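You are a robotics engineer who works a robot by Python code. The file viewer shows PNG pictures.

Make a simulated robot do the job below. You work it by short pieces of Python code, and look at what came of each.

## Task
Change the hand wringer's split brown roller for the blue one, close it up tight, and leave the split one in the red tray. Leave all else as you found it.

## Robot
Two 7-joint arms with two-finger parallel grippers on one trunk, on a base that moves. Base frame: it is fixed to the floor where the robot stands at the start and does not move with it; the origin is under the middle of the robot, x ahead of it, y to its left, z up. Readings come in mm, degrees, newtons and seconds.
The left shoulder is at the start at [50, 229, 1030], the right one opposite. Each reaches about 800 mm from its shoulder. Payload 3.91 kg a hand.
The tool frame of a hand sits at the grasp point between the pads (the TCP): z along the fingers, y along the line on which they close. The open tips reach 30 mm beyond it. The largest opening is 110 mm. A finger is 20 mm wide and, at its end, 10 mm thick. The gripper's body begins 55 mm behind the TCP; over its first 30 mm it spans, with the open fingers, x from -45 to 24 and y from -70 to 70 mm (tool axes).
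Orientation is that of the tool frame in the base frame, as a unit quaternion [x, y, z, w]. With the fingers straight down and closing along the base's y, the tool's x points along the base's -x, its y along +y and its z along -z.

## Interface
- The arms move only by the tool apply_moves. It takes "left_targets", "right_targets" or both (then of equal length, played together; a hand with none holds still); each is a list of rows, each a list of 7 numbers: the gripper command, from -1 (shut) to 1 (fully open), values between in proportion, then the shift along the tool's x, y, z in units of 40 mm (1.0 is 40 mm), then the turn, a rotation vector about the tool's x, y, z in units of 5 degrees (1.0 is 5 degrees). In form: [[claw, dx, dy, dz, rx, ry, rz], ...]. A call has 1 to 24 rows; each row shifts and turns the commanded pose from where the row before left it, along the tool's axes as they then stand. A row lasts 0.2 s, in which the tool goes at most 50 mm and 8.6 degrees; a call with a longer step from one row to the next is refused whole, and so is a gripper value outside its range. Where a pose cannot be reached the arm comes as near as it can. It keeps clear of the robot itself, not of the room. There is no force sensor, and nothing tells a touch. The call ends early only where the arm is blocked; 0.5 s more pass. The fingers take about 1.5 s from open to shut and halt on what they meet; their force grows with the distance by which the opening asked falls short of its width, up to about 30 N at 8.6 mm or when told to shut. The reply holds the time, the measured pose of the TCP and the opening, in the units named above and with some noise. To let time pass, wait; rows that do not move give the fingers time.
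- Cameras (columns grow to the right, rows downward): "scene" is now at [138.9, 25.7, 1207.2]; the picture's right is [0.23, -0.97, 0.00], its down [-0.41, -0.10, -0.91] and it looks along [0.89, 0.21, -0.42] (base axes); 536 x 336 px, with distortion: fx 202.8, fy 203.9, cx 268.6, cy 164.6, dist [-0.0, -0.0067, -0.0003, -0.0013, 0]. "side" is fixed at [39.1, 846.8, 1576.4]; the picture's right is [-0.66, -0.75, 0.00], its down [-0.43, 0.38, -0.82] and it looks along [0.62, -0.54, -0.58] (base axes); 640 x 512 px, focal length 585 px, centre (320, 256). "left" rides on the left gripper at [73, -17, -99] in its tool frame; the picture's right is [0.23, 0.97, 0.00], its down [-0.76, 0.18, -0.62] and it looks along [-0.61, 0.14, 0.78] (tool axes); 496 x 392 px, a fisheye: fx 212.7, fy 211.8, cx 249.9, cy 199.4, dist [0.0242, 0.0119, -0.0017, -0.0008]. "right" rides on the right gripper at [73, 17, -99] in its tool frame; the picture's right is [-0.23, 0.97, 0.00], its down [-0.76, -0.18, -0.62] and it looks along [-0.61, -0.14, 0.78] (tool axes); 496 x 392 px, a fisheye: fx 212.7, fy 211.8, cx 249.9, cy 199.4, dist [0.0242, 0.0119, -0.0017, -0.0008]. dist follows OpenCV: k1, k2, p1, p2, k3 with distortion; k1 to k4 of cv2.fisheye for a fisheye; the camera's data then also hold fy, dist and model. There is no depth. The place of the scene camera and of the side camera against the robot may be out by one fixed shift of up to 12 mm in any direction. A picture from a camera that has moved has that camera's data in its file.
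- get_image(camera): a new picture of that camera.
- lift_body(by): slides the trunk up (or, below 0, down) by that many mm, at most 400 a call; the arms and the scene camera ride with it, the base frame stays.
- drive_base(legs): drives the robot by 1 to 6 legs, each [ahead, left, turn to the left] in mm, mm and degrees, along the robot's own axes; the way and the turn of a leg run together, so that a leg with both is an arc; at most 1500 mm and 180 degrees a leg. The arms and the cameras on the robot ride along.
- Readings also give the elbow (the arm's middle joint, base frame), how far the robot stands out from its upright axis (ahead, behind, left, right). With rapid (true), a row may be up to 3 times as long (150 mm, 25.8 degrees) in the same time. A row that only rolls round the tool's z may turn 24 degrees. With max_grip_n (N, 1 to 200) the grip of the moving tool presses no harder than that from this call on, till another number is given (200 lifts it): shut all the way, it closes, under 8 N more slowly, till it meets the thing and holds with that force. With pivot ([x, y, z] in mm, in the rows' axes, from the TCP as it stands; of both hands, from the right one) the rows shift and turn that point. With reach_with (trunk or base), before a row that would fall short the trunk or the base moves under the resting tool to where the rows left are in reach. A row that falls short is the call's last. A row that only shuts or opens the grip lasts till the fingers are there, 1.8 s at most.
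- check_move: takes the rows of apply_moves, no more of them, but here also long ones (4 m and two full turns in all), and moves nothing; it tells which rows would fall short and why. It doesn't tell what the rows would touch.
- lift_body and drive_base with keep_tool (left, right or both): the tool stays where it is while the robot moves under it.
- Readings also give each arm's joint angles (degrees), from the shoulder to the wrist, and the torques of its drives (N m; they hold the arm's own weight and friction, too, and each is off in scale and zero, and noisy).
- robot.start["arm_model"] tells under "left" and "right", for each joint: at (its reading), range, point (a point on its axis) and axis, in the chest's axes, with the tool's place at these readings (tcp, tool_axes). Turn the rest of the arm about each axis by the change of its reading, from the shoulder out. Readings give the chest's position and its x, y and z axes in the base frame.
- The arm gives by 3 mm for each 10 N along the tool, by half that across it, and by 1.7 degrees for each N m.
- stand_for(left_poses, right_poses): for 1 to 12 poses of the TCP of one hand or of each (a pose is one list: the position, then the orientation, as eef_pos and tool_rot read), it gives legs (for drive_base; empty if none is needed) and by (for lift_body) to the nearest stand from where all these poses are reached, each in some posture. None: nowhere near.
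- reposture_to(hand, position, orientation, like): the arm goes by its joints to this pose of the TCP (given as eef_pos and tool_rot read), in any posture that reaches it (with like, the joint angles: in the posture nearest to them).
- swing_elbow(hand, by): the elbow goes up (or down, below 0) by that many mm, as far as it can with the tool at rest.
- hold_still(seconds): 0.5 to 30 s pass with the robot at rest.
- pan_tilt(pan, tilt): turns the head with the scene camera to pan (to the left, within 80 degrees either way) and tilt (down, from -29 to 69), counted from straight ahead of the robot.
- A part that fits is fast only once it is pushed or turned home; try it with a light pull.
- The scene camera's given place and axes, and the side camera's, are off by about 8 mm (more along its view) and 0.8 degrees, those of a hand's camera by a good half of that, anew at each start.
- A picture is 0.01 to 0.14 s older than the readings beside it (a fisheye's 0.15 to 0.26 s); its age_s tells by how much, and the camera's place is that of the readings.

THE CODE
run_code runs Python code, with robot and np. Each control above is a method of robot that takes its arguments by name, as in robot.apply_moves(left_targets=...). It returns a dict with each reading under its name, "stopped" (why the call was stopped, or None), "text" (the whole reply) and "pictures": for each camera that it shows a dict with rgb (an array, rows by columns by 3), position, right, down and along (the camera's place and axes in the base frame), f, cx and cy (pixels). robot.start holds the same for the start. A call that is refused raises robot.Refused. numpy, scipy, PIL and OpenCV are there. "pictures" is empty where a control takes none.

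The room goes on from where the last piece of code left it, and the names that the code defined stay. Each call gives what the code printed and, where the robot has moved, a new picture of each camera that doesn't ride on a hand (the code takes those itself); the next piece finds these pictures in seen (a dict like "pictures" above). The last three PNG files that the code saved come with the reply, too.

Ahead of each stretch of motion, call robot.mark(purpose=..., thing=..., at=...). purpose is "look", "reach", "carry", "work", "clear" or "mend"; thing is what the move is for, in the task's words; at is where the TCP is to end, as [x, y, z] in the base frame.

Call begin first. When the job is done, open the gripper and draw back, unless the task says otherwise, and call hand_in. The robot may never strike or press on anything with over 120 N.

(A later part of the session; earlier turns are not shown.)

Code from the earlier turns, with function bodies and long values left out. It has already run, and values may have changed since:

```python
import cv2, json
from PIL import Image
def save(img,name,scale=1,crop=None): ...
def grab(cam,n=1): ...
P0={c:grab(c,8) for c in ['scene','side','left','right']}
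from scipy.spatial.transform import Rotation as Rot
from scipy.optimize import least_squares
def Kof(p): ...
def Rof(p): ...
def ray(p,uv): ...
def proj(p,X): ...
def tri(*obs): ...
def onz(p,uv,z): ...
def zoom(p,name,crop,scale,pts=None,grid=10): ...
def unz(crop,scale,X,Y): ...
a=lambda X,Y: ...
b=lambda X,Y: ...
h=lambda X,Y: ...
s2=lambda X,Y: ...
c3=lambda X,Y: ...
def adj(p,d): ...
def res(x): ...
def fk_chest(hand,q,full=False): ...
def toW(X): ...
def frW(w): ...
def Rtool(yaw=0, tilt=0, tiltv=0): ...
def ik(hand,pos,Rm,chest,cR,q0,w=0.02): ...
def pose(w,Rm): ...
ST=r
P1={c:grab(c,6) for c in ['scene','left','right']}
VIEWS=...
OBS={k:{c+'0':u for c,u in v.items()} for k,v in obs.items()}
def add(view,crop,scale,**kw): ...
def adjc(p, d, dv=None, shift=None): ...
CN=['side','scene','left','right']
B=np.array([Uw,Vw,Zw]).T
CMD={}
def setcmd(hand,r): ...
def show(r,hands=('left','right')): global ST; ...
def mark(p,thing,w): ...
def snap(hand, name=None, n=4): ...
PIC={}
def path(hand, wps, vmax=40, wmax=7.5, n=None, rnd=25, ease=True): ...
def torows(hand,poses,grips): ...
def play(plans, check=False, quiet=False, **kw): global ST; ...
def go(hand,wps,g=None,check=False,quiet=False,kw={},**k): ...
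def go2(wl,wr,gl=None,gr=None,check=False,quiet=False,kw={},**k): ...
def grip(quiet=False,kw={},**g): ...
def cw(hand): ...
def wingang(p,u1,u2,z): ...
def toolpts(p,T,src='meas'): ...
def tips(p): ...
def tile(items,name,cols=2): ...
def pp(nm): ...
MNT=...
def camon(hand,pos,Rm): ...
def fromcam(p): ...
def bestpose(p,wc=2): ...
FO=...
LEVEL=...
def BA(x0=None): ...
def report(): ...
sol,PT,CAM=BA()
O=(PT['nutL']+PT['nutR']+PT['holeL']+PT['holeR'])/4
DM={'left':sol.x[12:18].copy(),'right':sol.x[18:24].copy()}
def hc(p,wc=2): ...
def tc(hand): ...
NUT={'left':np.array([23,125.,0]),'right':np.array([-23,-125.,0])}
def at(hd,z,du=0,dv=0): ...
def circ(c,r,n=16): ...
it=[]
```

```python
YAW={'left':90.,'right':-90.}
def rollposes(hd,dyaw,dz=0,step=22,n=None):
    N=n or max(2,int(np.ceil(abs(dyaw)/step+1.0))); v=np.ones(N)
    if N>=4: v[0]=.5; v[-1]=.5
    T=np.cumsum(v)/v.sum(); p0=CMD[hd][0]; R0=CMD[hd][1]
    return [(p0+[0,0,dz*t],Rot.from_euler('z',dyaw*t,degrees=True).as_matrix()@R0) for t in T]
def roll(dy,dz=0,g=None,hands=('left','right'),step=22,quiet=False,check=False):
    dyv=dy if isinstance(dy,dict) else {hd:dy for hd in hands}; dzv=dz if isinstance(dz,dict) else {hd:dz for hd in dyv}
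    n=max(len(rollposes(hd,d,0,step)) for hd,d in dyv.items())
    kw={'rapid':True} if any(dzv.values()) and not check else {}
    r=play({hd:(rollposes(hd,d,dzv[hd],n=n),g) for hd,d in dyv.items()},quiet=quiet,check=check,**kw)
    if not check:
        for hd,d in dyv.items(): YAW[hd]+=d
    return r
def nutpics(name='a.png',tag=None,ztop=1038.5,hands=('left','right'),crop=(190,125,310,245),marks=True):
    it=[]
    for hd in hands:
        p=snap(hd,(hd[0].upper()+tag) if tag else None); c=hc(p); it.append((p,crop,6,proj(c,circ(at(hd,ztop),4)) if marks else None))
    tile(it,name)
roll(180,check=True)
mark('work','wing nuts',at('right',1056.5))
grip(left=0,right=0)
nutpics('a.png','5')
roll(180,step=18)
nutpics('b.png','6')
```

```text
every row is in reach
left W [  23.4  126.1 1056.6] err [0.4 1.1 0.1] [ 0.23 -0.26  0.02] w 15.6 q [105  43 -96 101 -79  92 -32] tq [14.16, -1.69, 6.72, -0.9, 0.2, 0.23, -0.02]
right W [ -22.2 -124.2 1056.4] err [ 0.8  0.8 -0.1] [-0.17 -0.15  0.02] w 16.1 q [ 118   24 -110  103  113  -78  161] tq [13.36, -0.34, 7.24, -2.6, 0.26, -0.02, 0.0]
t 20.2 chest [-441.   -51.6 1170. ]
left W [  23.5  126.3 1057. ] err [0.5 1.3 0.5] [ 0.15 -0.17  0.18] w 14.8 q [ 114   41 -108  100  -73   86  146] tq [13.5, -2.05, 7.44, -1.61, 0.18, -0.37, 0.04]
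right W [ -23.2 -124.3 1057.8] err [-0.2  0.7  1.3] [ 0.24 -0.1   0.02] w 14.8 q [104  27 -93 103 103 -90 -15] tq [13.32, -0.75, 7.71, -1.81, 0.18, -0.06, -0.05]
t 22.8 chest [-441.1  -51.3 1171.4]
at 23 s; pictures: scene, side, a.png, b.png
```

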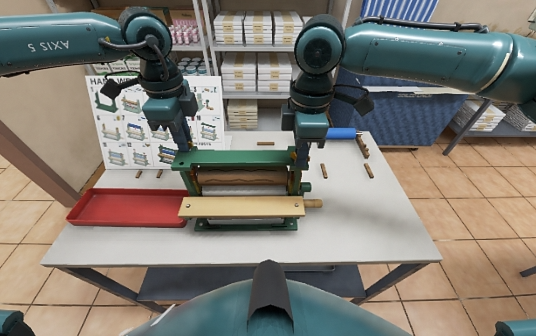

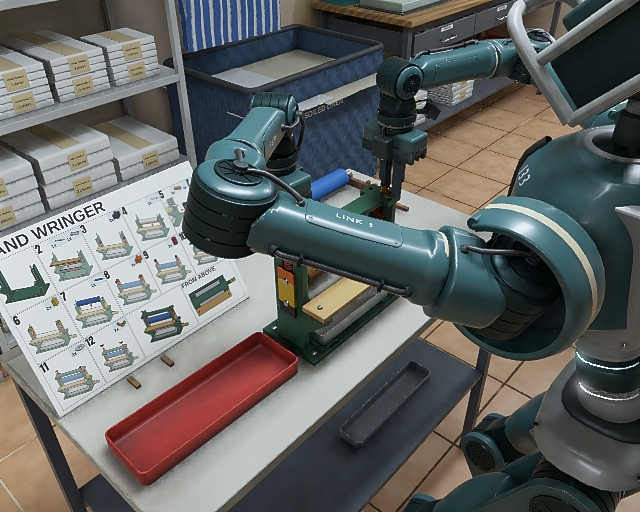

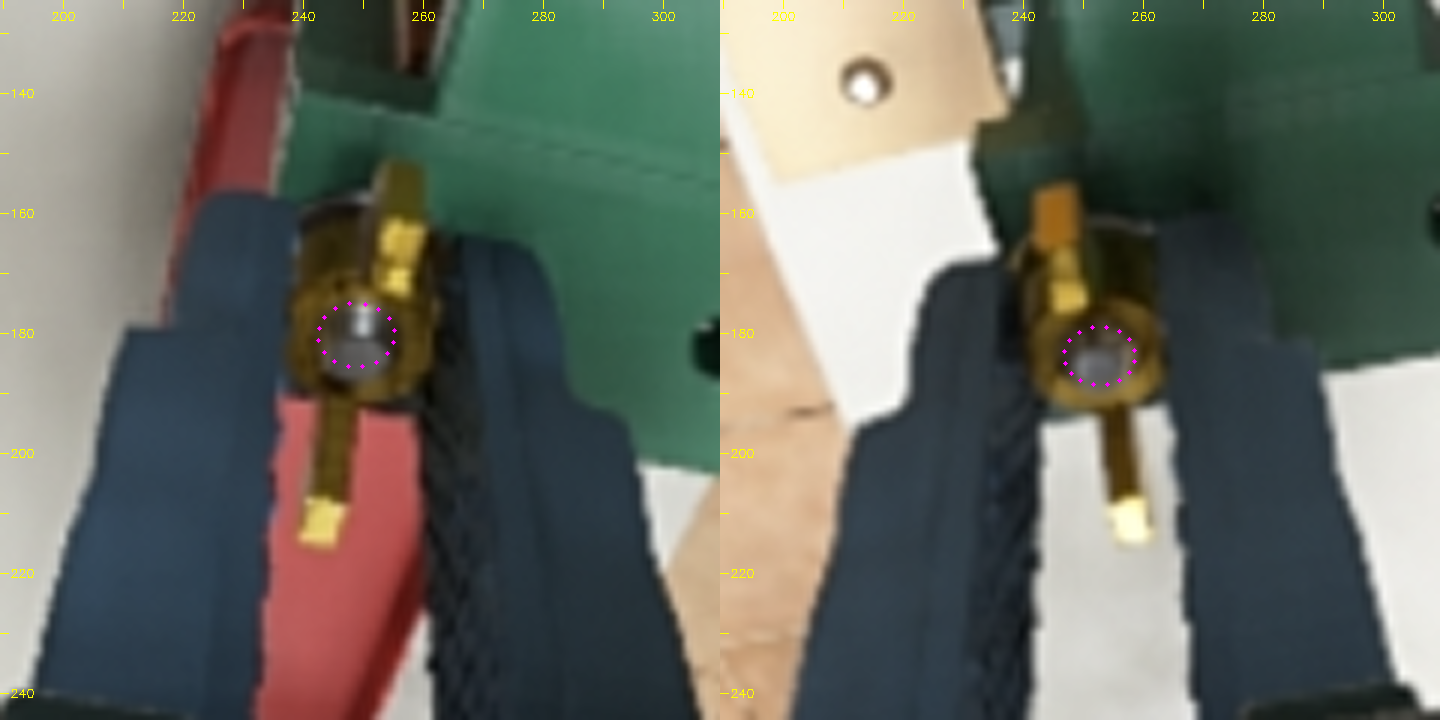

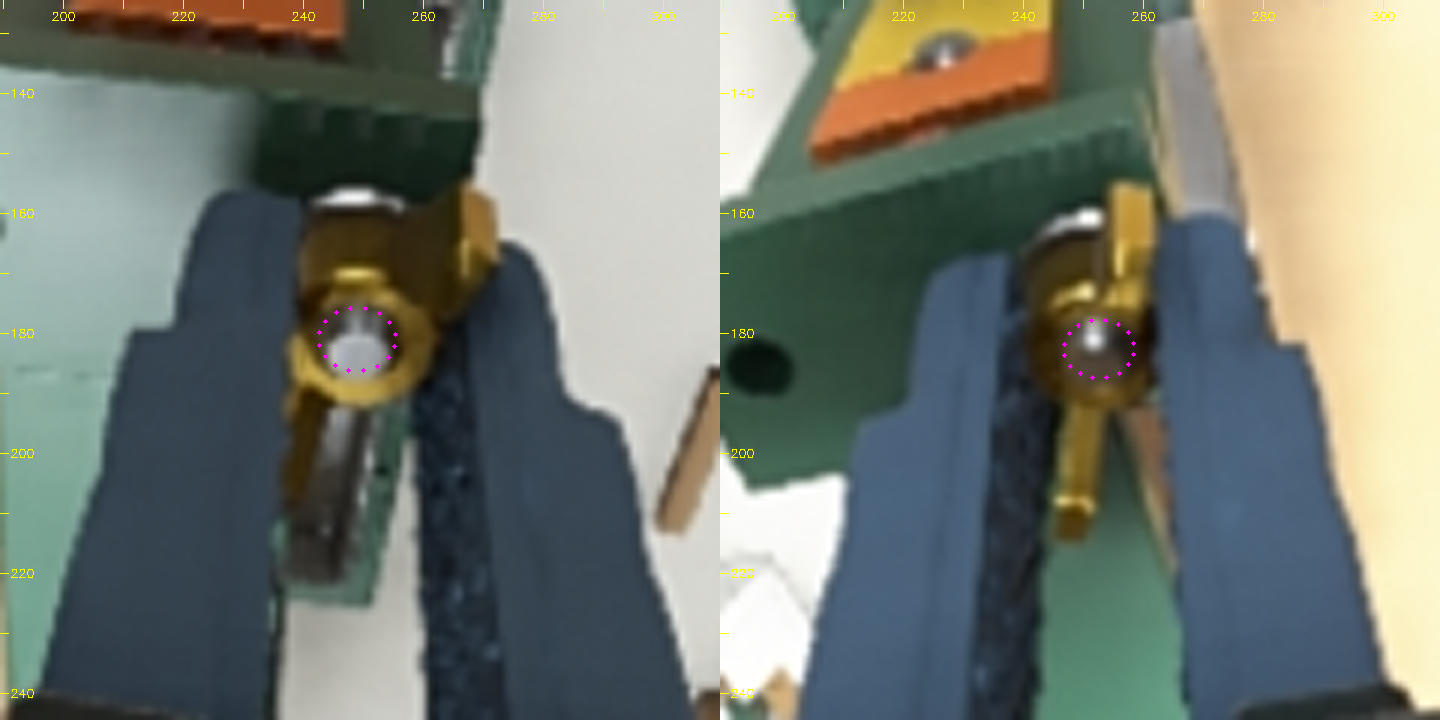

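```python
zoom(np.ascontiguousarray(PIC['L6']['rgb']),'a.png',(130,40,330,240),5)
zoom(np.ascontiguousarray(PIC['R6']['rgb']),'b.png',(150,40,350,240),5)
def inT(hand,uv,z):
    c=tc(hand); d=ray(c,uv); return c['position']+d*(z-c['position'][2])/d[2]
def wing(hand,u1,u2,z=7):
    A,Bq=inT(hand,u1,z),inT(hand,u2,z); d=A-Bq; return 'wing angle ccw from above',round(-np.degrees(np.arctan2(d[1],d[0])),1),np.linalg.norm(d).round(1),(A+Bq)/2
t6=lambda X,Y,x0=190,y0=125: unz((x0,y0),6,X%720,Y)
print(wing('left',t6(402,237),t6(323,522)),wing('right',t6(1062,265),t6(1130,522)))
print(wing('right',t6(1135,235),t6(1072,525)))
print(inT('left',t6(485,225),7))
```

```text
('wing angle ccw from above', np.float64(0.2), np.float64(35.1), array([ 1.1, -0.1,  7. ])) ('wing angle ccw from above', np.float64(-0.4), np.float64(34.6), array([0.9, 0. , 7. ]))
('wing angle ccw from above', np.float64(-22.2), np.float64(38.1), array([2.2, 0.6, 7. ]))
[21.6  6.8  7. ]
at 23 s; pictures: a.png, b.png
```

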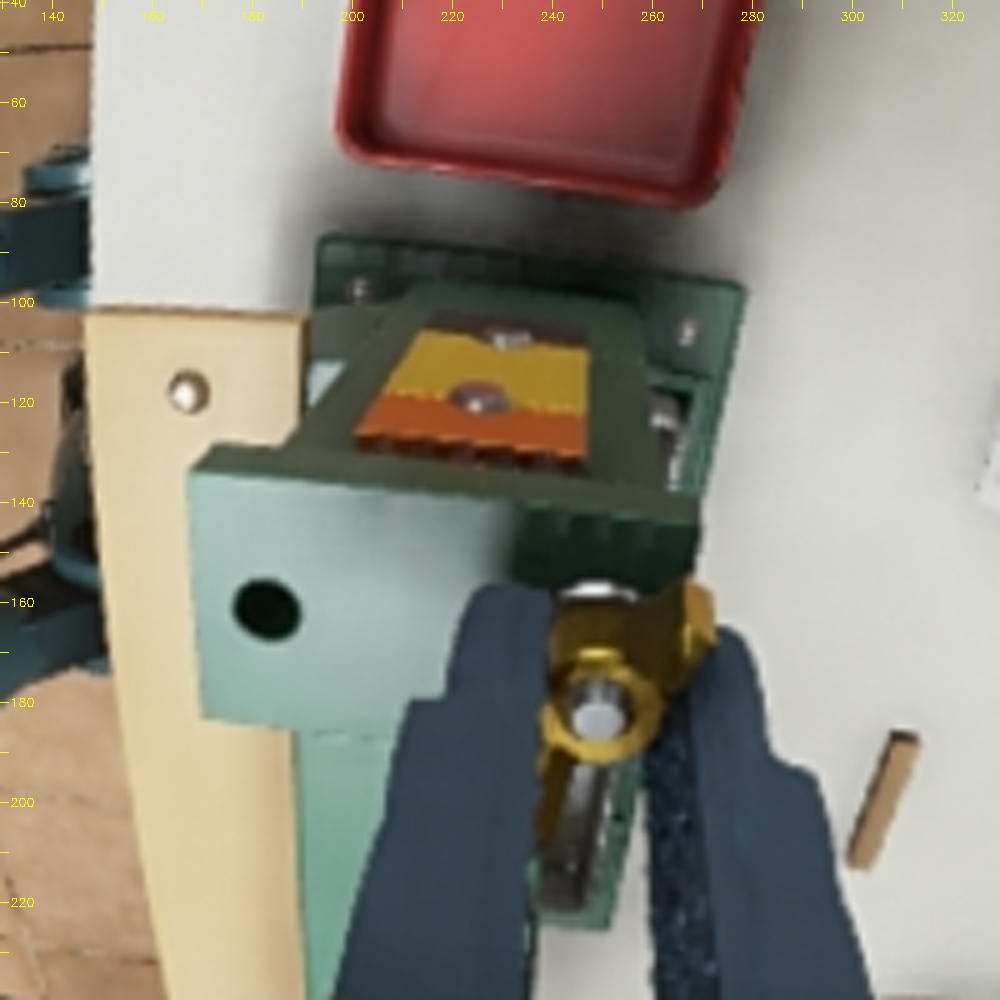

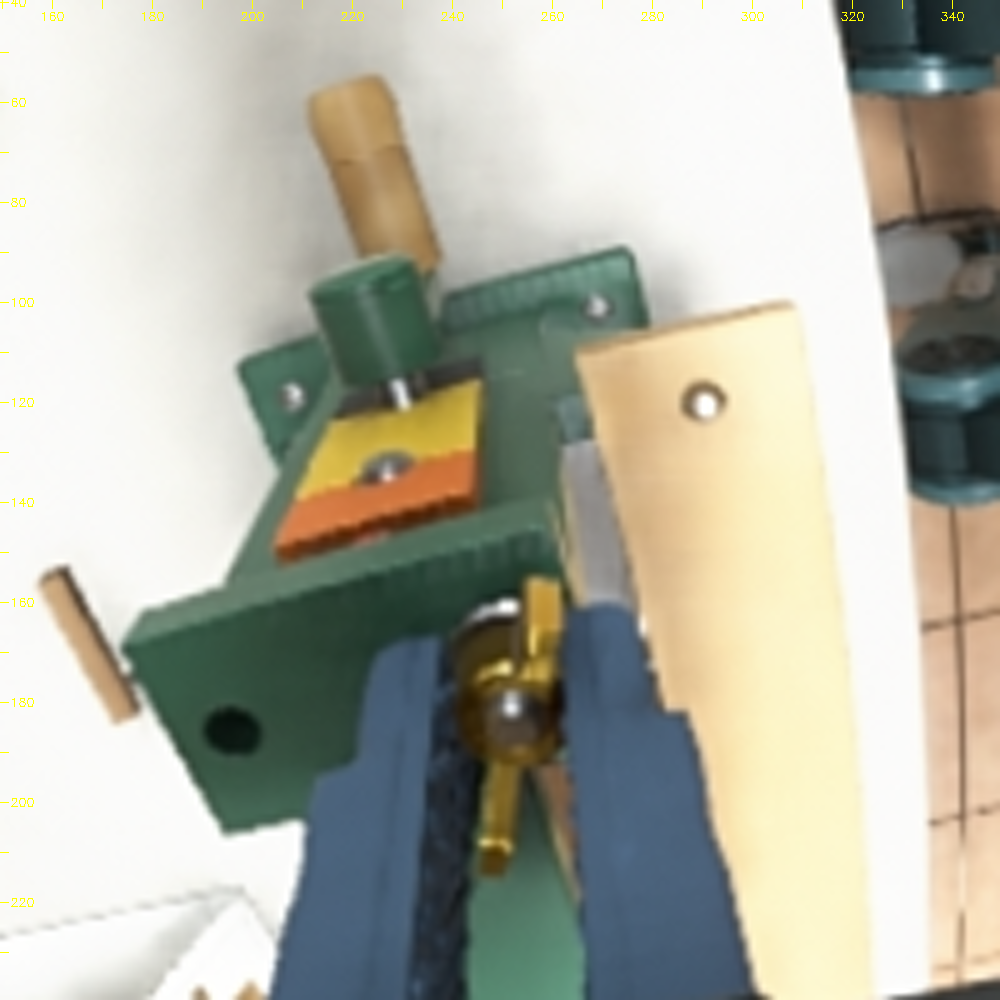

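```python
for nm in('L4','R4','L6','R6'):
    p=PIC[nm]; VIEWS[nm]=(p['hand'],dict(camon(p['hand'],*bestpose(p)),rgb=p['rgb']))
    print(nm,toW(p['cmd'][0]),toW(p['meas'][0]),toW(fromcam(p)[0]))
add('L6',(130,40),5,holeL=(268,609),boardscrewL=(188,391),basescrewFL=(359,290),basescrewBL=(687,331),boardFL=(85,311),barFLtop=(189,474),barBLtop=(701,524),nutL=(597,712))
add('R6',(150,40),5,holeR=(232,731),boardscrewR=(704,401),basescrewFR=(596,305),basescrewBR=(292,396),boardFR=(795,303),barBRtop=(123,650),nutR=(514,720))
add('L4',(190,130),6,nutL=(350,314),barBLtop=(232,346)); add('R4',(190,130),6,nutR=(1101-720,329),boardscrewR=(867-720,50),barFRtop=(1051-720,390),boardFR=(777-720,151))
sol,PT,CAM=BA(); report()
def chk(seq):
    rows={hd:[[0,0,0,0,0,0,-d/5/int(np.ceil(abs(max(seq['left'][i],seq['right'][i],key=abs))/60))] for i,d in enumerate(s) for _ in range(int(np.ceil(abs(max(seq['left'][i],seq['right'][i],key=abs))/60)))] for hd,s in seq.items()}
    print(robot.check_move(left_targets=rows['left'],right_targets=rows['right'])['text'])
chk({'left':[30,-360],'right':[165,-360]})
```

```text
L4 [  23.   125.  1056.5] [  22.6  124.6 1054.8] [  21.8  123.5 1057.2]
R4 [ -23.  -125.  1056.5] [ -22.6 -124.2 1056.5] [ -24.2 -124.3 1055.1]
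L6 [  23.   125.  1056.5] [  23.5  126.3 1057. ] [  22.5  125.1 1057.3]
R6 [ -23.  -125.  1056.5] [ -23.2 -124.3 1057.8] [ -22.8 -124.7 1055.5]
151.8192361478479
[[  0.31  10.45   2.31   0.22  -0.37   0.23]
 [  2.17  -5.82 -22.39  -0.58   0.24  -0.57]
 [  1.25  -2.6    5.33   0.04  -0.35   0.22]
 [ -2.    -3.52  -5.31  -0.03   0.08  -0.31]] [-0.9  0.1  0.8] finger [-0.3  0.9 -2.9]
S0 [-0.2  0.1 -0.3] [ 0.01 -0.03  0.01]
C0 [ 0.1 -1.   0.1] [0.03 0.   0.02]
L0 [1.  0.2 0.2] [-0.11 -0.11  0.09]
R0 [-0.3  0.3  0.7] [-0.02  0.16  0.05]
C1 [-0.   0.8  0.1] [-0.07  0.03  0.  ]
L1 [ 1.   0.9 -0.4] [ 0.02 -0.07  0.05]
R1 [0.2 0.1 0.3] [-0.    0.05  0.06]
L2 [-0.2 -0.3 -0.1] [-0.03  0.02  0.06]
L3 [-0.5 -0.2  0. ] [-0.03  0.02  0.08]
R3 [ 0.   0.1 -0.5] [0.02 0.   0.05]
L4 [-0.7  0.2  0.1] [0.04 0.05 0.05]
R4 [ 0.1 -0.3 -0. ] [-0.06 -0.05  0.02]
L6 [1.4 0.4 0.3] [ 0.23 -0.25 -1.92]
R6 [-0.1 -0.2 -0.1] [ 0.15  0.06 -0.32]
boardscrewL [-66.8 123.6 931.7] {'S0': 0.3, 'C0': 0.4, 'L0': 0.2, 'L1': 0.1, 'R1': 0.2, 'C1': 0.4, 'L3': 0.4, 'L2': 0.3, 'L6': 1.2}
boardscrewR [ -66.4 -125.6  931.7] {'S0': 0.4, 'C0': 0.2, 'L0': 0.3, 'L1': 0.1, 'R1': 0.1, 'C1': 0.3, 'R3': 0.2, 'R6': 0.7, 'R4': 0.3}
basescrewFL [-51.7 123.4 815.5] {'S0': 0.4, 'C0': 0.4, 'L0': 0.3, 'R0': 0.8, 'C1': 0.4, 'L6': 0.5}
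basescrewFR [ -51.4 -125.   815.5] {'S0': 0.5, 'C0': 0.2, 'L0': 0.5, 'R0': 0.6, 'C1': 0.2, 'R6': 0.2}
holeL [ -23.1  124.2 1024.3] {'S0': 0.1, 'C0': 0.4, 'L1': 0.5, 'R1': 0.2, 'C1': 0.4, 'L3': 0.1, 'L2': 0.3, 'L6': 0.1}
nutL [  22.6  125.  1039.3] {'S0': 0.4, 'C0': 0.5, 'L1': 0.7, 'C1': 0.8, 'L3': 0.2, 'L2': 0.4, 'L6': 0.3, 'L4': 0.4}
barFLtop [ -34.5  142.9 1024.2] {'S0': 0.3, 'C0': 0.2, 'C1': 0.5, 'L2': 0.5, 'R1': 0.5, 'L1': 0.4, 'L6': 0.2}
boardFL [-92.1 140.1 929.5] {'S0': 1.1, 'C0': 0.6, 'L1': 0.4, 'R1': 1.0, 'C1': 0.1, 'L3': 0.4, 'L2': 0.3, 'L6': 1.9}
boardFR [ -91.  -142.3  929.4] {'S0': 0.3, 'C0': 0.4, 'L1': 0.4, 'R1': 0.3, 'C1': 0.3, 'R3': 0.8, 'R6': 2.2, 'R4': 0.4}
baseFL [-65.4 139.4 803.4] {'S0': 0.9, 'C0': 0.6, 'C1': 0.7}
baseFR [ -64.2 -141.5  803.5] {'S0': 0.3, 'C0': 0.6, 'C1': 0.2}
tabFR [-146.2 -504.3  802.6] {'L0': 0.8, 'R0': 0.7, 'S0': 0.4, 'C0': 1.1, 'L1': 0.3, 'R1': 1.3, 'C1': 0.5}
tabFL [-150.3  502.7  802.9] {'L0': 0.3, 'R0': 0.1, 'C0': 2.0, 'L1': 0.5, 'R1': 0.8, 'L2': 0.3}
footFR [-125.5 -489.3   -2.3] {'L0': 0.3, 'R0': 0.4, 'S0': 0.2}
footFL [-126.2  485.3    0.8] {'L0': 0.3, 'R0': 0.3}
shelfFR [-134.  -466.6  363.7] {'L0': 0.4, 'R0': 1.1, 'S0': 0.3}
cardtop [ 312.    85.5 1068.1] {'S0': 0.2, 'C0': 0.4, 'C1': 0.4}
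rest1 [139.3 379.6 807.4] {'S0': 0.2, 'C0': 0.4, 'L0': 0.2, 'R0': 0.3, 'L1': 0.2, 'R1': 0.1, 'C1': 0.5, 'L2': 0.3}
rest2 [139.  309.3 808.1] {'S0': 0.1, 'C0': 0.1, 'L0': 0.3, 'R0': 0.1, 'L1': 0.2, 'R1': 0.3, 'C1': 0.5, 'L2': 0.1}
nutR [ -22.7 -125.  1039.5] {'S0': 0.4, 'L1': 0.3, 'R1': 0.1, 'C1': 0.3, 'R3': 0.2, 'R6': 0.2, 'R4': 0.2}
holeR [  22.3 -123.9 1025.3] {'S0': 0.1, 'L1': 0.5, 'R1': 0.5, 'C1': 0.2, 'R3': 0.1, 'R6': 0.5}
basescrewBL [ 51.4 124.7 815.5] {'L3': 0.3, 'L2': 0.5, 'S0': 0.4, 'L6': 1.2}
barBLtop [  32.9  144.3 1023.1] {'L3': 0.4, 'L2': 0.6, 'S0': 0.5, 'L6': 2.6, 'L4': 0.8}
basescrewBR [  47.9 -123.1  831.8] {'R3': 0.4, 'R6': 0.3}
barBRtop [  32.7 -142.6 1025.9] {'R3': 0.3, 'R1': 0.5, 'C1': 0.4, 'L1': 0.4, 'R6': 0.8}
barFRtop [ -33.3 -143.3 1025. ] {'R3': 0.1, 'S0': 0.2, 'R1': 1.7, 'C1': 0.5, 'R4': 0.3}
left hand would fall short: row 9 (row 9: joint 7 at its end (1 is at the shoulder); short by 0.0 mm and 8.0 degrees; another posture of the arm reaches the last pose; with reach_with the robot looks for a place from which the rows are in reach)
right hand would fall short: row 3 (row 3: joint 7 at its end (1 is at the shoulder); short by 0.0 mm and 6.0 degrees; another posture of the arm reaches the last pose; with reach_with the robot looks for a place from which the rows are in reach)
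at 23 s; pictures: scene, side
```

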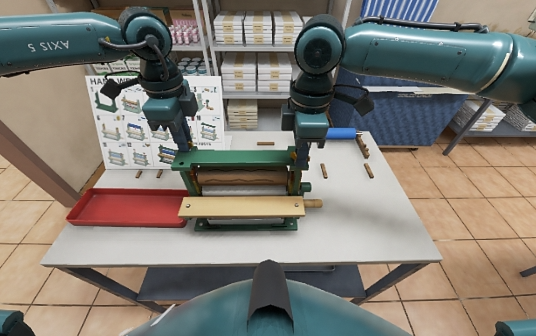

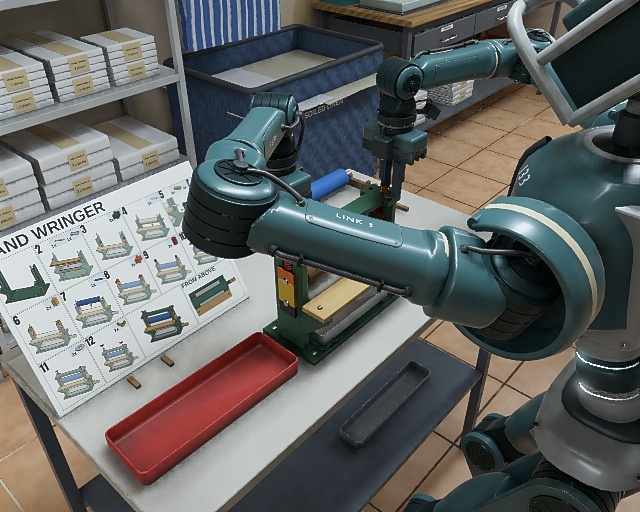

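```python
pa=snap('left'); print('picture change since L6',np.abs(pa['rgb'].astype(float)-PIC['L6']['rgb']).mean(),pa['age_s'])
def stroke_back(dy=-180,dz=0.,hands=('left','right'),close=True,op=48):
    pl={}
    for hd in hands:
        ps=rollposes(hd,dy,0,23.5); 
        p0,R0=CMD[hd]; d=np.array([0,0,dz[hd] if isinstance(dz,dict) else dz])
        first=[(p0+d,Rot.from_euler('z',np.sign(dy)*4,degrees=True).as_matrix()@R0)] if d[2] else []
        ps=[(p0,R0)]+first+[(p+d,Rm) for p,Rm in ps]; g=[op]*len(ps)
        if close: ps+=[ps[-1],ps[-1]]; g+=[op,0]
        pl[hd]=(ps,g)
    r=play(pl)
    for hd in hands: YAW[hd]+=dy
stroke_back(); nutpics('a.png','7')
roll(180,step=22)
stroke_back(dz=0.8); nutpics('b.png','8')
```

```text
picture change since L6 2.6899241551459294 0.211
left W [  23.5  126.3 1056.6] err [0.5 1.3 0.1] [ 0.08 -0.09 -0.14] w 14.8 q [104  43 -95 100 -79  93 -32] tq [14.48, -1.1, 6.98, -1.21, -0.01, 0.04, 0.01]
right W [ -23.1 -123.8 1057.6] err [-0.1  1.2  1.1] [0.09 0.08 0.02] w 14.8 q [ 117   25 -109  103  113  -79  161] tq [13.57, -0.15, 7.14, -2.73, 0.18, 0.02, 0.01]
t 26.6 chest [-441.5  -52.5 1170.2]
left W [  22.7  125.  1056.9] err [-0.3  0.   0.4] [-0.25 -0.07  0.11] w 14.8 q [ 114   42 -107  100  -73   86  146] tq [14.56, -2.47, 6.95, -1.46, 0.12, -0.42, 0.04]
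right W [ -23.2 -124.5 1058.3] err [-0.2  0.5  1.8] [ 0.24 -0.1  -0.14] w 14.8 q [104  27 -93 103 103 -91 -15] tq [13.45, -0.66, 8.03, -1.8, 0.23, 0.03, -0.1]
t 29.0 chest [-441.5  -52.3 1170. ]
left W [  22.2  125.  1057.6] err [-0.8 -0.   0.3] [ 0.15 -0.17 -0.22] w 14.8 q [105  43 -95 100 -79  93 -32] tq [14.21, -1.46, 6.83, -1.53, 0.04, 0.06, -0.02]
right W [ -22.4 -125.5 1057.7] err [ 0.6 -0.5  0.4] [ 0.    0.   -0.22] w 14.8 q [ 117   25 -109  103  113  -79  161] tq [13.28, -0.51, 7.08, -1.93, 0.49, -0.11, 0.02]
t 33.0 chest [-439.9  -51.6 1171. ]
at 33 s; pictures: scene, side, a.png, b.png
```

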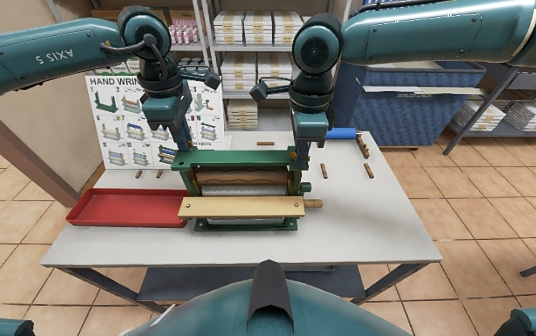

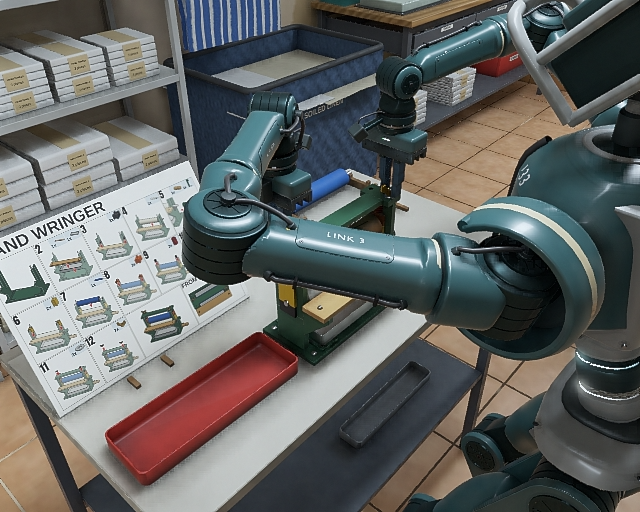

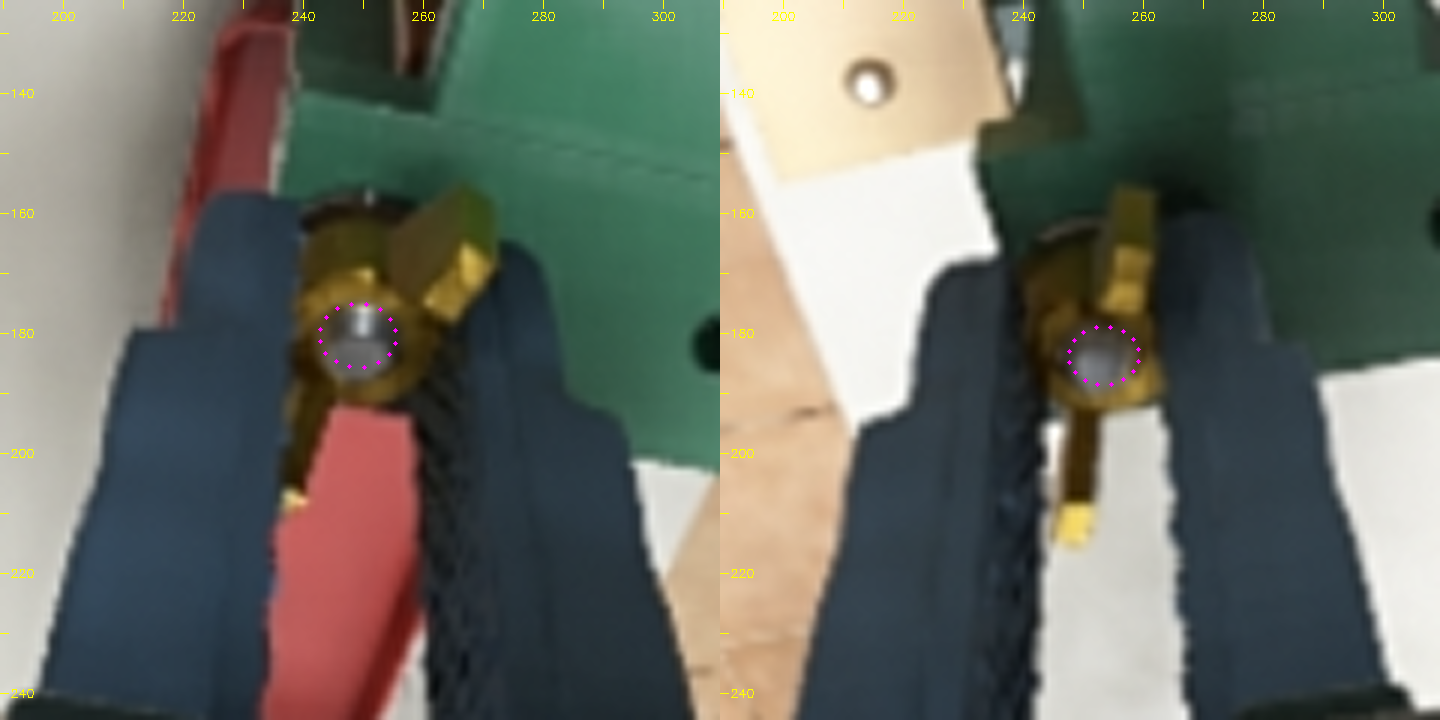

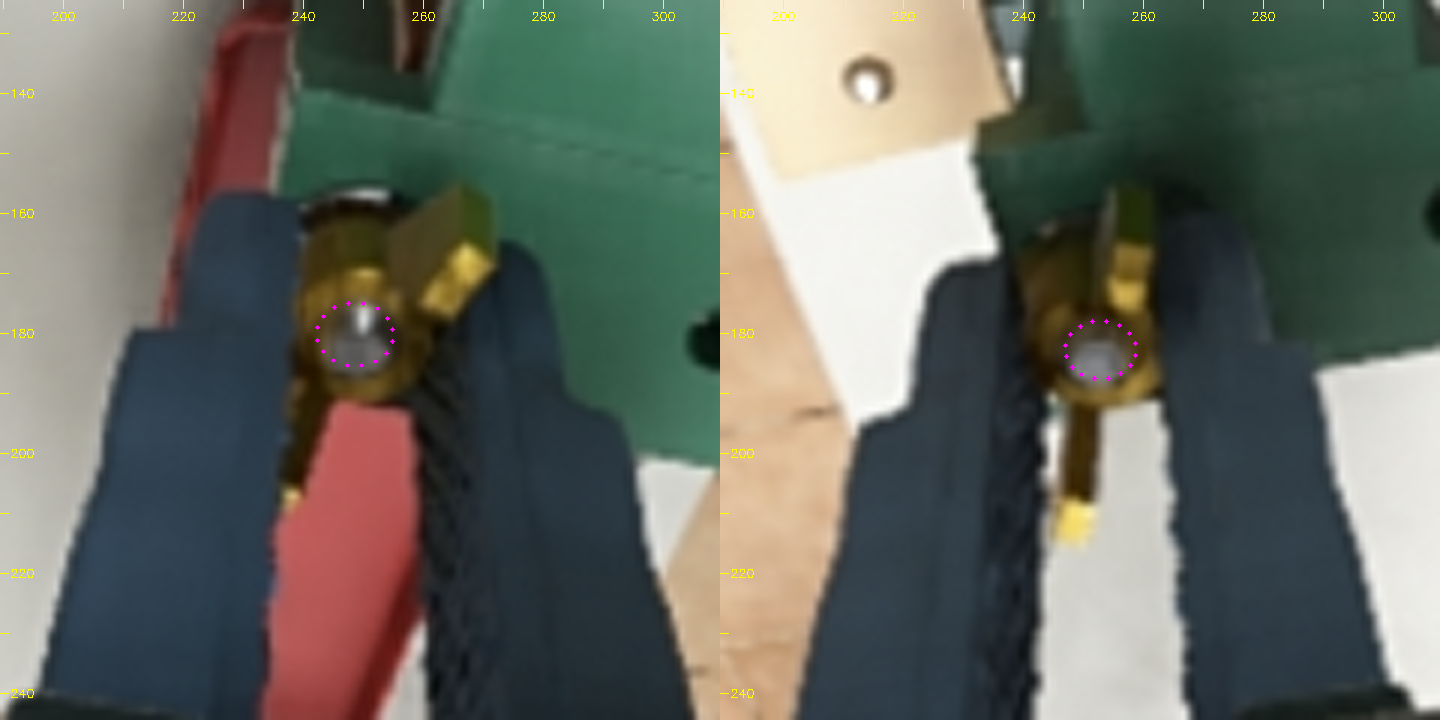

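```python
def shift(pa,pb,box,mask=None,rng=8):
    x0,y0,x1,y1=box; A=pa['rgb'].astype(np.float32); Bq=pb['rgb'].astype(np.float32)
    yy,xx=np.mgrid[y0:y1,x0:x1].astype(np.float32); m=np.ones(xx.shape,bool) if mask is None else mask(xx,yy)
    T=A[y0:y1,x0:x1][m]
    def f(d):
        I=cv2.remap(Bq,xx+np.float32(d[0]),yy+np.float32(d[1]),cv2.INTER_CUBIC)[m]; return ((I-I.mean(0))*T.std()/I.std()-(T-T.mean(0))).ravel()
    best=min(((np.abs(f((i,j))).mean(),i,j) for i in range(-3,4) for j in range(-rng,rng+1)))
    g=min(((np.mean(f((best[1]+i,best[2]+j))**2),best[1]+i,best[2]+j) for i in np.arange(-.75,.8,.125) for j in np.arange(-.75,.8,.125)))
    return np.array(g[1:]),g[0]**.5
NB={'left':(251,154,270,178),'right':(245,198,254,218)}
BB={'left':(222,128,270,150),'right':(205,130,250,156)}
def rise(hd,p):
    ref=PIC[hd[0].upper()+'7']; dn,e1=shift(ref,p,NB[hd]); db,e2=shift(ref,p,BB[hd])
    print('  ',hd,'cmd z %.1f'%p['cmd'][0][2],'nut px',np.array2string(dn,precision=2),round(e1),'bar px',np.array2string(db,precision=2),round(e2),'w',p['w'])
def stroke(dy=180,dz=0.7,hands=('left','right'),op=48,n=9):
    pl={}
    for hd in hands:
        p0,R0=CMD[hd]; d=np.array([0,0,dz[hd] if isinstance(dz,dict) else dz]); s=np.sign(dy); Rz=lambda a_:Rot.from_euler('z',a_,degrees=True).as_matrix()@R0
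        fw=np.cumsum([14,23,23,23,23,23,23,20,8])/180*dy
        ps=[(p0,Rz(a_)) for a_ in fw]; ps[-1]=(p0+d,ps[-1][1]); ps+=[ps[-1]]; g=[0]*len(ps)
        ps+=[ps[-1]]; g+=[op]
        bk=[(p0+d,Rz(dy-a_)) for a_ in fw]; ps+=bk+[bk[-1]]; g+=[op]*(len(bk)+1)
        ps+=[ps[-1]]; g+=[0]; pl[hd]=(ps,g)
    return play(pl,quiet=True)
HALF=2
for hd in('left','right'): rise(hd,PIC[hd[0].upper()+'8'])
for i in range(3):
    r=stroke(); HALF+=1; print('half turns',HALF,'t',r['time'])
    for hd in('left','right'): rise(hd,snap(hd,hd[0].upper()+'h%d'%HALF,2))
show(ST); nutpics('a.png')
```

```text
   left cmd z 1057.3 nut px [-0.25 -0.25] 13 bar px [ 0.   -0.25] 4 w 14.8
   right cmd z 1057.3 nut px [ 0.  -0.5] 9 bar px [-0.25 -0.25] 6 w 14.8
half turns 3 t 38.8
   left cmd z 1058.0 nut px [ 0.   -0.38] 17 bar px [-0.12 -0.88] 5 w 14.8
   right cmd z 1058.0 nut px [0.5  0.38] 13 bar px [0.25 0.  ] 5 w 14.8
half turns 4 t 44.5
   left cmd z 1058.7 nut px [-0.38  0.88] 12 bar px [ 0.   -0.12] 5 w 14.8
   right cmd z 1058.7 nut px [ 0.12 -0.38] 12 bar px [-0.25 -0.75] 8 w 14.8
half turns 5 t 50.3
   left cmd z 1059.4 nut px [0.   0.12] 15 bar px [-0.25 -1.  ] 6 w 14.8
   right cmd z 1059.4 nut px [ 0.12 -0.12] 11 bar px [ 0.12 -1.  ] 6 w 14.8
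left W [  22.5  125.3 1059.1] err [-0.5  0.3 -0.3] [ 0.01  0.16 -0.3 ] w 14.8 q [104  43 -94 100 -79  94 -32] tq [14.3, -0.93, 6.74, -1.34, -0.02, 0.06, 0.01]
right W [ -22.5 -124.3 1060.5] err [0.5 0.7 1.1] [-0.16  0.01  0.11] w 14.8 q [ 117   25 -108  103  113  -80  161] tq [13.55, -0.29, 7.05, -2.01, 0.51, -0.12, 0.05]
t 50.3 chest [-441.4  -52.2 1170.8]
at 50 s; pictures: scene, side, a.png
```

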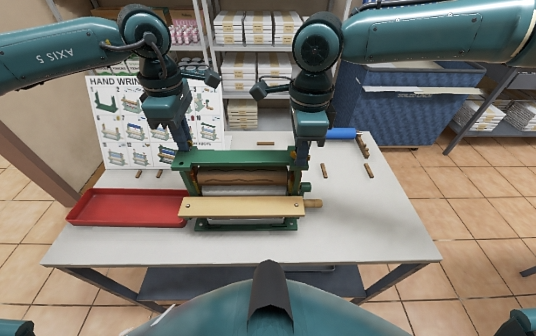

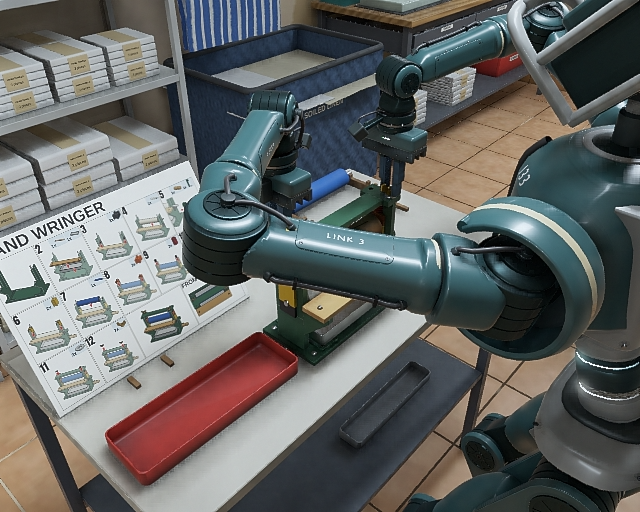

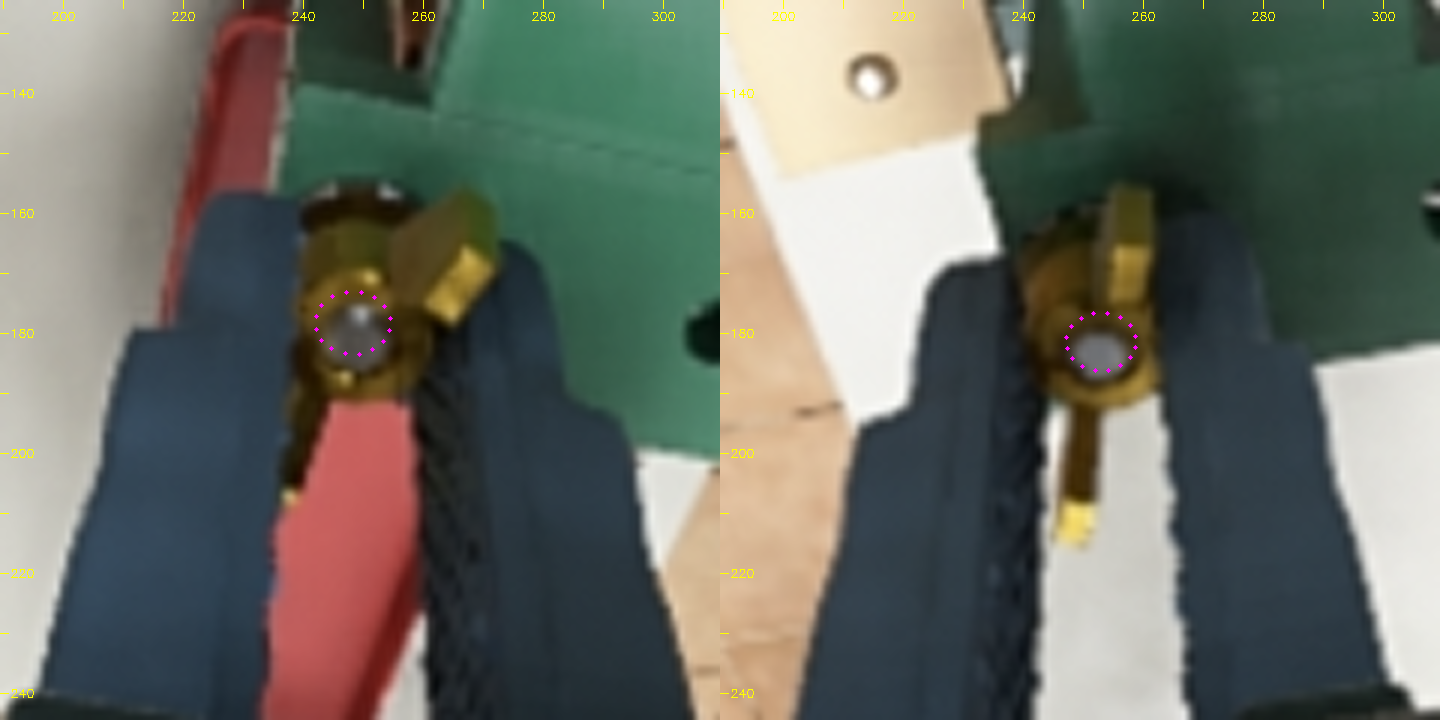

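```python
for i in range(4):
    r=stroke(dz=0.65); HALF+=1; print('half turns',HALF,'t',r['time'])
    for hd in('left','right'): rise(hd,snap(hd,hd[0].upper()+'h%d'%HALF,2))
    ok=all(abs(shift(PIC[k+'7'],PIC[k+'h%d'%HALF],NB[hd])[0][1])<1.6 and 13.5<ST[hd+'_width']<17 for k,hd in(('L','left'),('R','right')))
    if not ok: print('check'); break
show(ST); nutpics('a.png')
sc=grab('scene',4); zoom(sc,'b.png',(160,120,330,190),8)
```

```text
half turns 6 t 56.0
   left cmd z 1060.1 nut px [-0.25 -0.12] 20 bar px [-0.25 -1.25] 6 w 14.8
   right cmd z 1060.1 nut px [ 0.12 -1.12] 12 bar px [-0.12 -1.5 ] 9 w 14.8
half turns 7 t 61.7
   left cmd z 1060.7 nut px [-0.5  0. ] 14 bar px [-0.25 -1.38] 7 w 14.8
   right cmd z 1060.7 nut px [ 0.12 -1.12] 11 bar px [ 0.38 -2.  ] 9 w 14.8
half turns 8 t 67.5
   left cmd z 1061.4 nut px [-0.12  0.  ] 16 bar px [ 0.   -1.62] 8 w 14.8
   right cmd z 1061.4 nut px [ 0.   -0.88] 10 bar px [ 0.38 -1.62] 10 w 14.8
half turns 9 t 73.2
   left cmd z 1062.0 nut px [ 0.12 -1.62] 18 bar px [ 0.   -2.62] 9 w 14.8
   right cmd z 1062.0 nut px [ 0.   -0.25] 9 bar px [ 0.88 -1.75] 10 w 14.8
check
left W [  24.   125.9 1061.9] err [ 1.   0.9 -0.1] [-0.09 -0.08  0.02] w 14.8 q [105  43 -95 100 -78  94 -32] tq [14.42, -1.18, 6.98, -1.48, -0.04, -0.03, 0.02]
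right W [ -22.3 -123.8 1061.7] err [ 0.7  1.2 -0.3] [-0.24  0.1  -0.06] w 14.8 q [ 117   25 -108  103  113  -80  161] tq [13.53, 0.07, 7.31, -2.39, 0.31, -0.05, -0.01]
t 73.2 chest [-441.3  -51.8 1169.4]
at 73 s; pictures: scene, side, a.png, b.png
```

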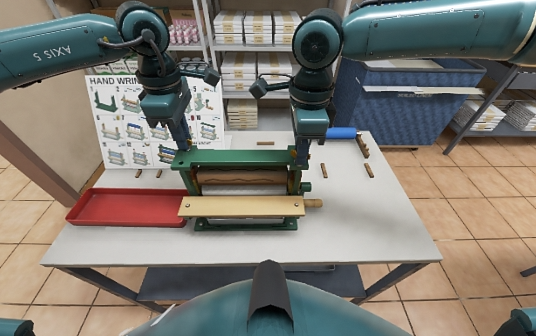

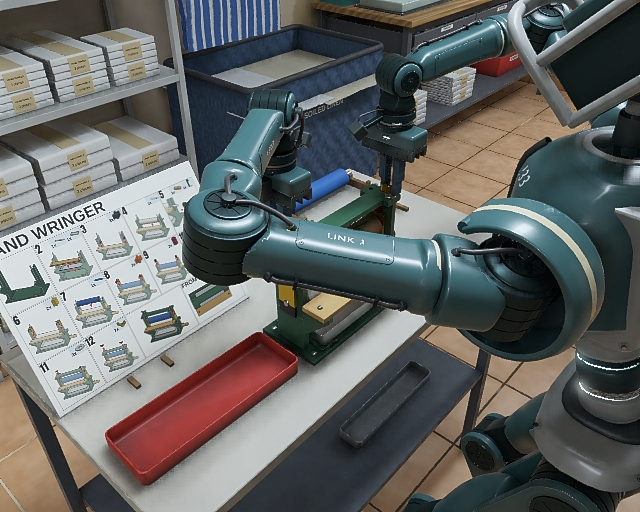

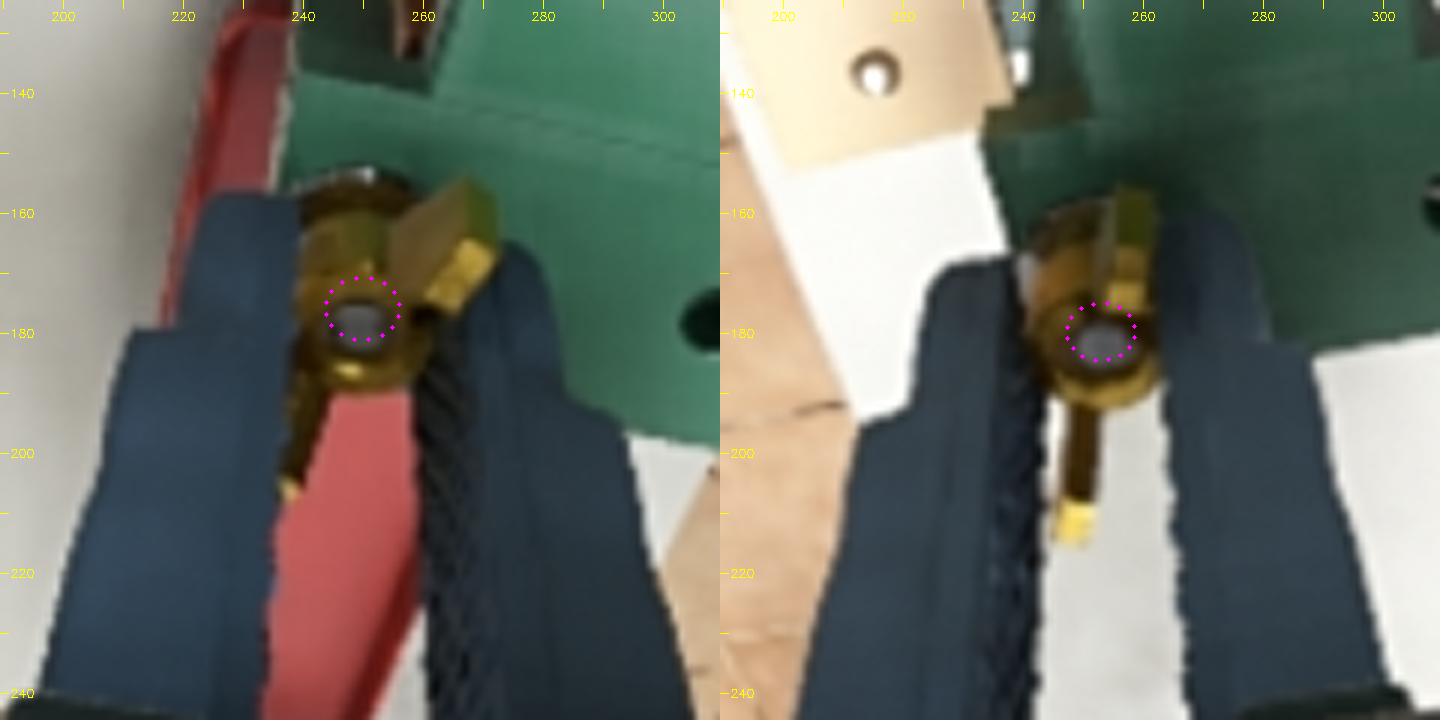

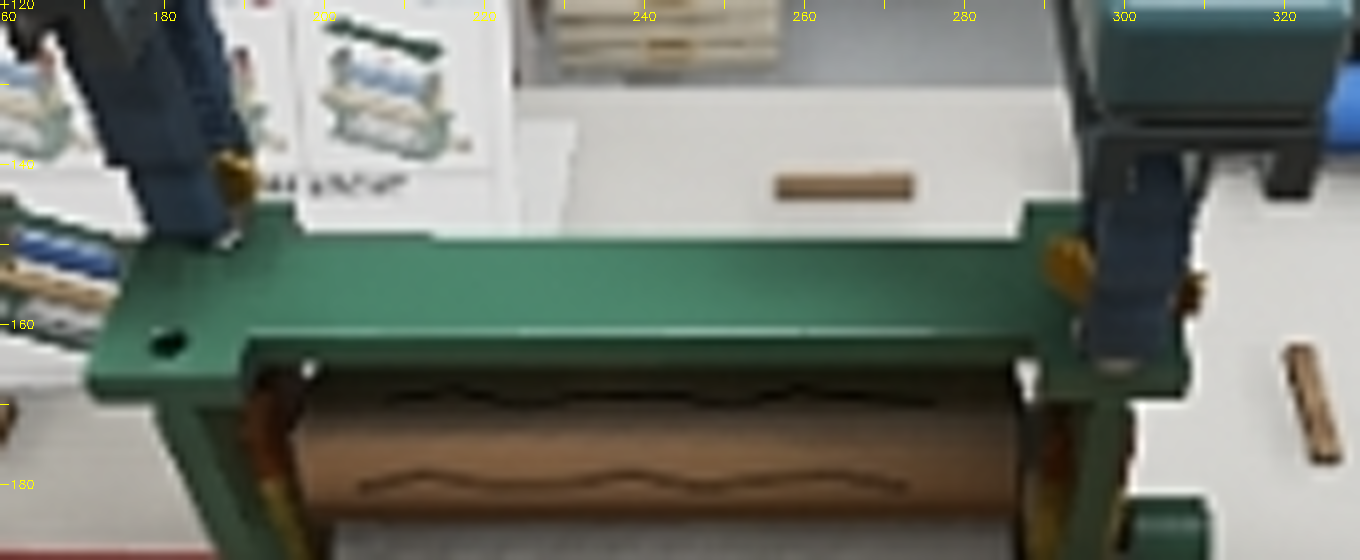

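```python
def strokes(upto,dz=0.62):
    global HALF
    while HALF<upto:
        r=stroke(dz=dz); HALF+=1; print('half turns',HALF,'t',r['time'])
        for hd in('left','right'): rise(hd,snap(hd,hd[0].upper()+'h%d'%HALF,2))
        ok=all(abs(shift(PIC[k+'7'],PIC[k+'h%d'%HALF],NB[hd])[0][1])<2.4 and 13.5<ST[hd+'_width']<17 for k,hd in(('L','left'),('R','right')))
        if not ok: print('check'); break
    show(ST); nutpics('a.png')
strokes(15)
```

```text
half turns 10 t 78.9
   left cmd z 1062.6 nut px [-0.25 -1.12] 16 bar px [-0.12 -2.25] 9 w 14.8
   right cmd z 1062.6 nut px [ 0.   -1.75] 12 bar px [ 0.75 -2.25] 12 w 14.8
half turns 11 t 84.7
   left cmd z 1063.2 nut px [ 0.12 -2.  ] 20 bar px [ 0.38 -3.25] 9 w 14.8
   right cmd z 1063.2 nut px [ 0.5  -2.25] 15 bar px [ 1.   -2.12] 12 w 14.8
half turns 12 t 90.3
   left cmd z 1063.9 nut px [-0.88 -2.12] 20 bar px [-0.62 -3.5 ] 10 w 14.9
   right cmd z 1063.9 nut px [ 0.12 -3.12] 12 bar px [ 1.   -2.62] 13 w 14.9
check
left W [  21.8  125.5 1064.4] err [-1.2  0.5  0.5] [ 0.16 -0.01 -0.3 ] w 14.9 q [104  43 -93 100 -79  95 -32] tq [14.43, -1.42, 6.82, -1.14, 0.01, -0.01, 0.01]
right W [ -22.6 -123.1 1063.9] err [0.4 1.9 0. ] [-0.09 -0.08  0.02] w 14.9 q [ 117   25 -107  103  113  -80  161] tq [13.23, -0.15, 7.32, -2.44, 0.3, 0.01, -0.02]
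t 90.3 chest [-441.   -52.2 1171.3]
at 90 s; pictures: scene, side, a.png
```

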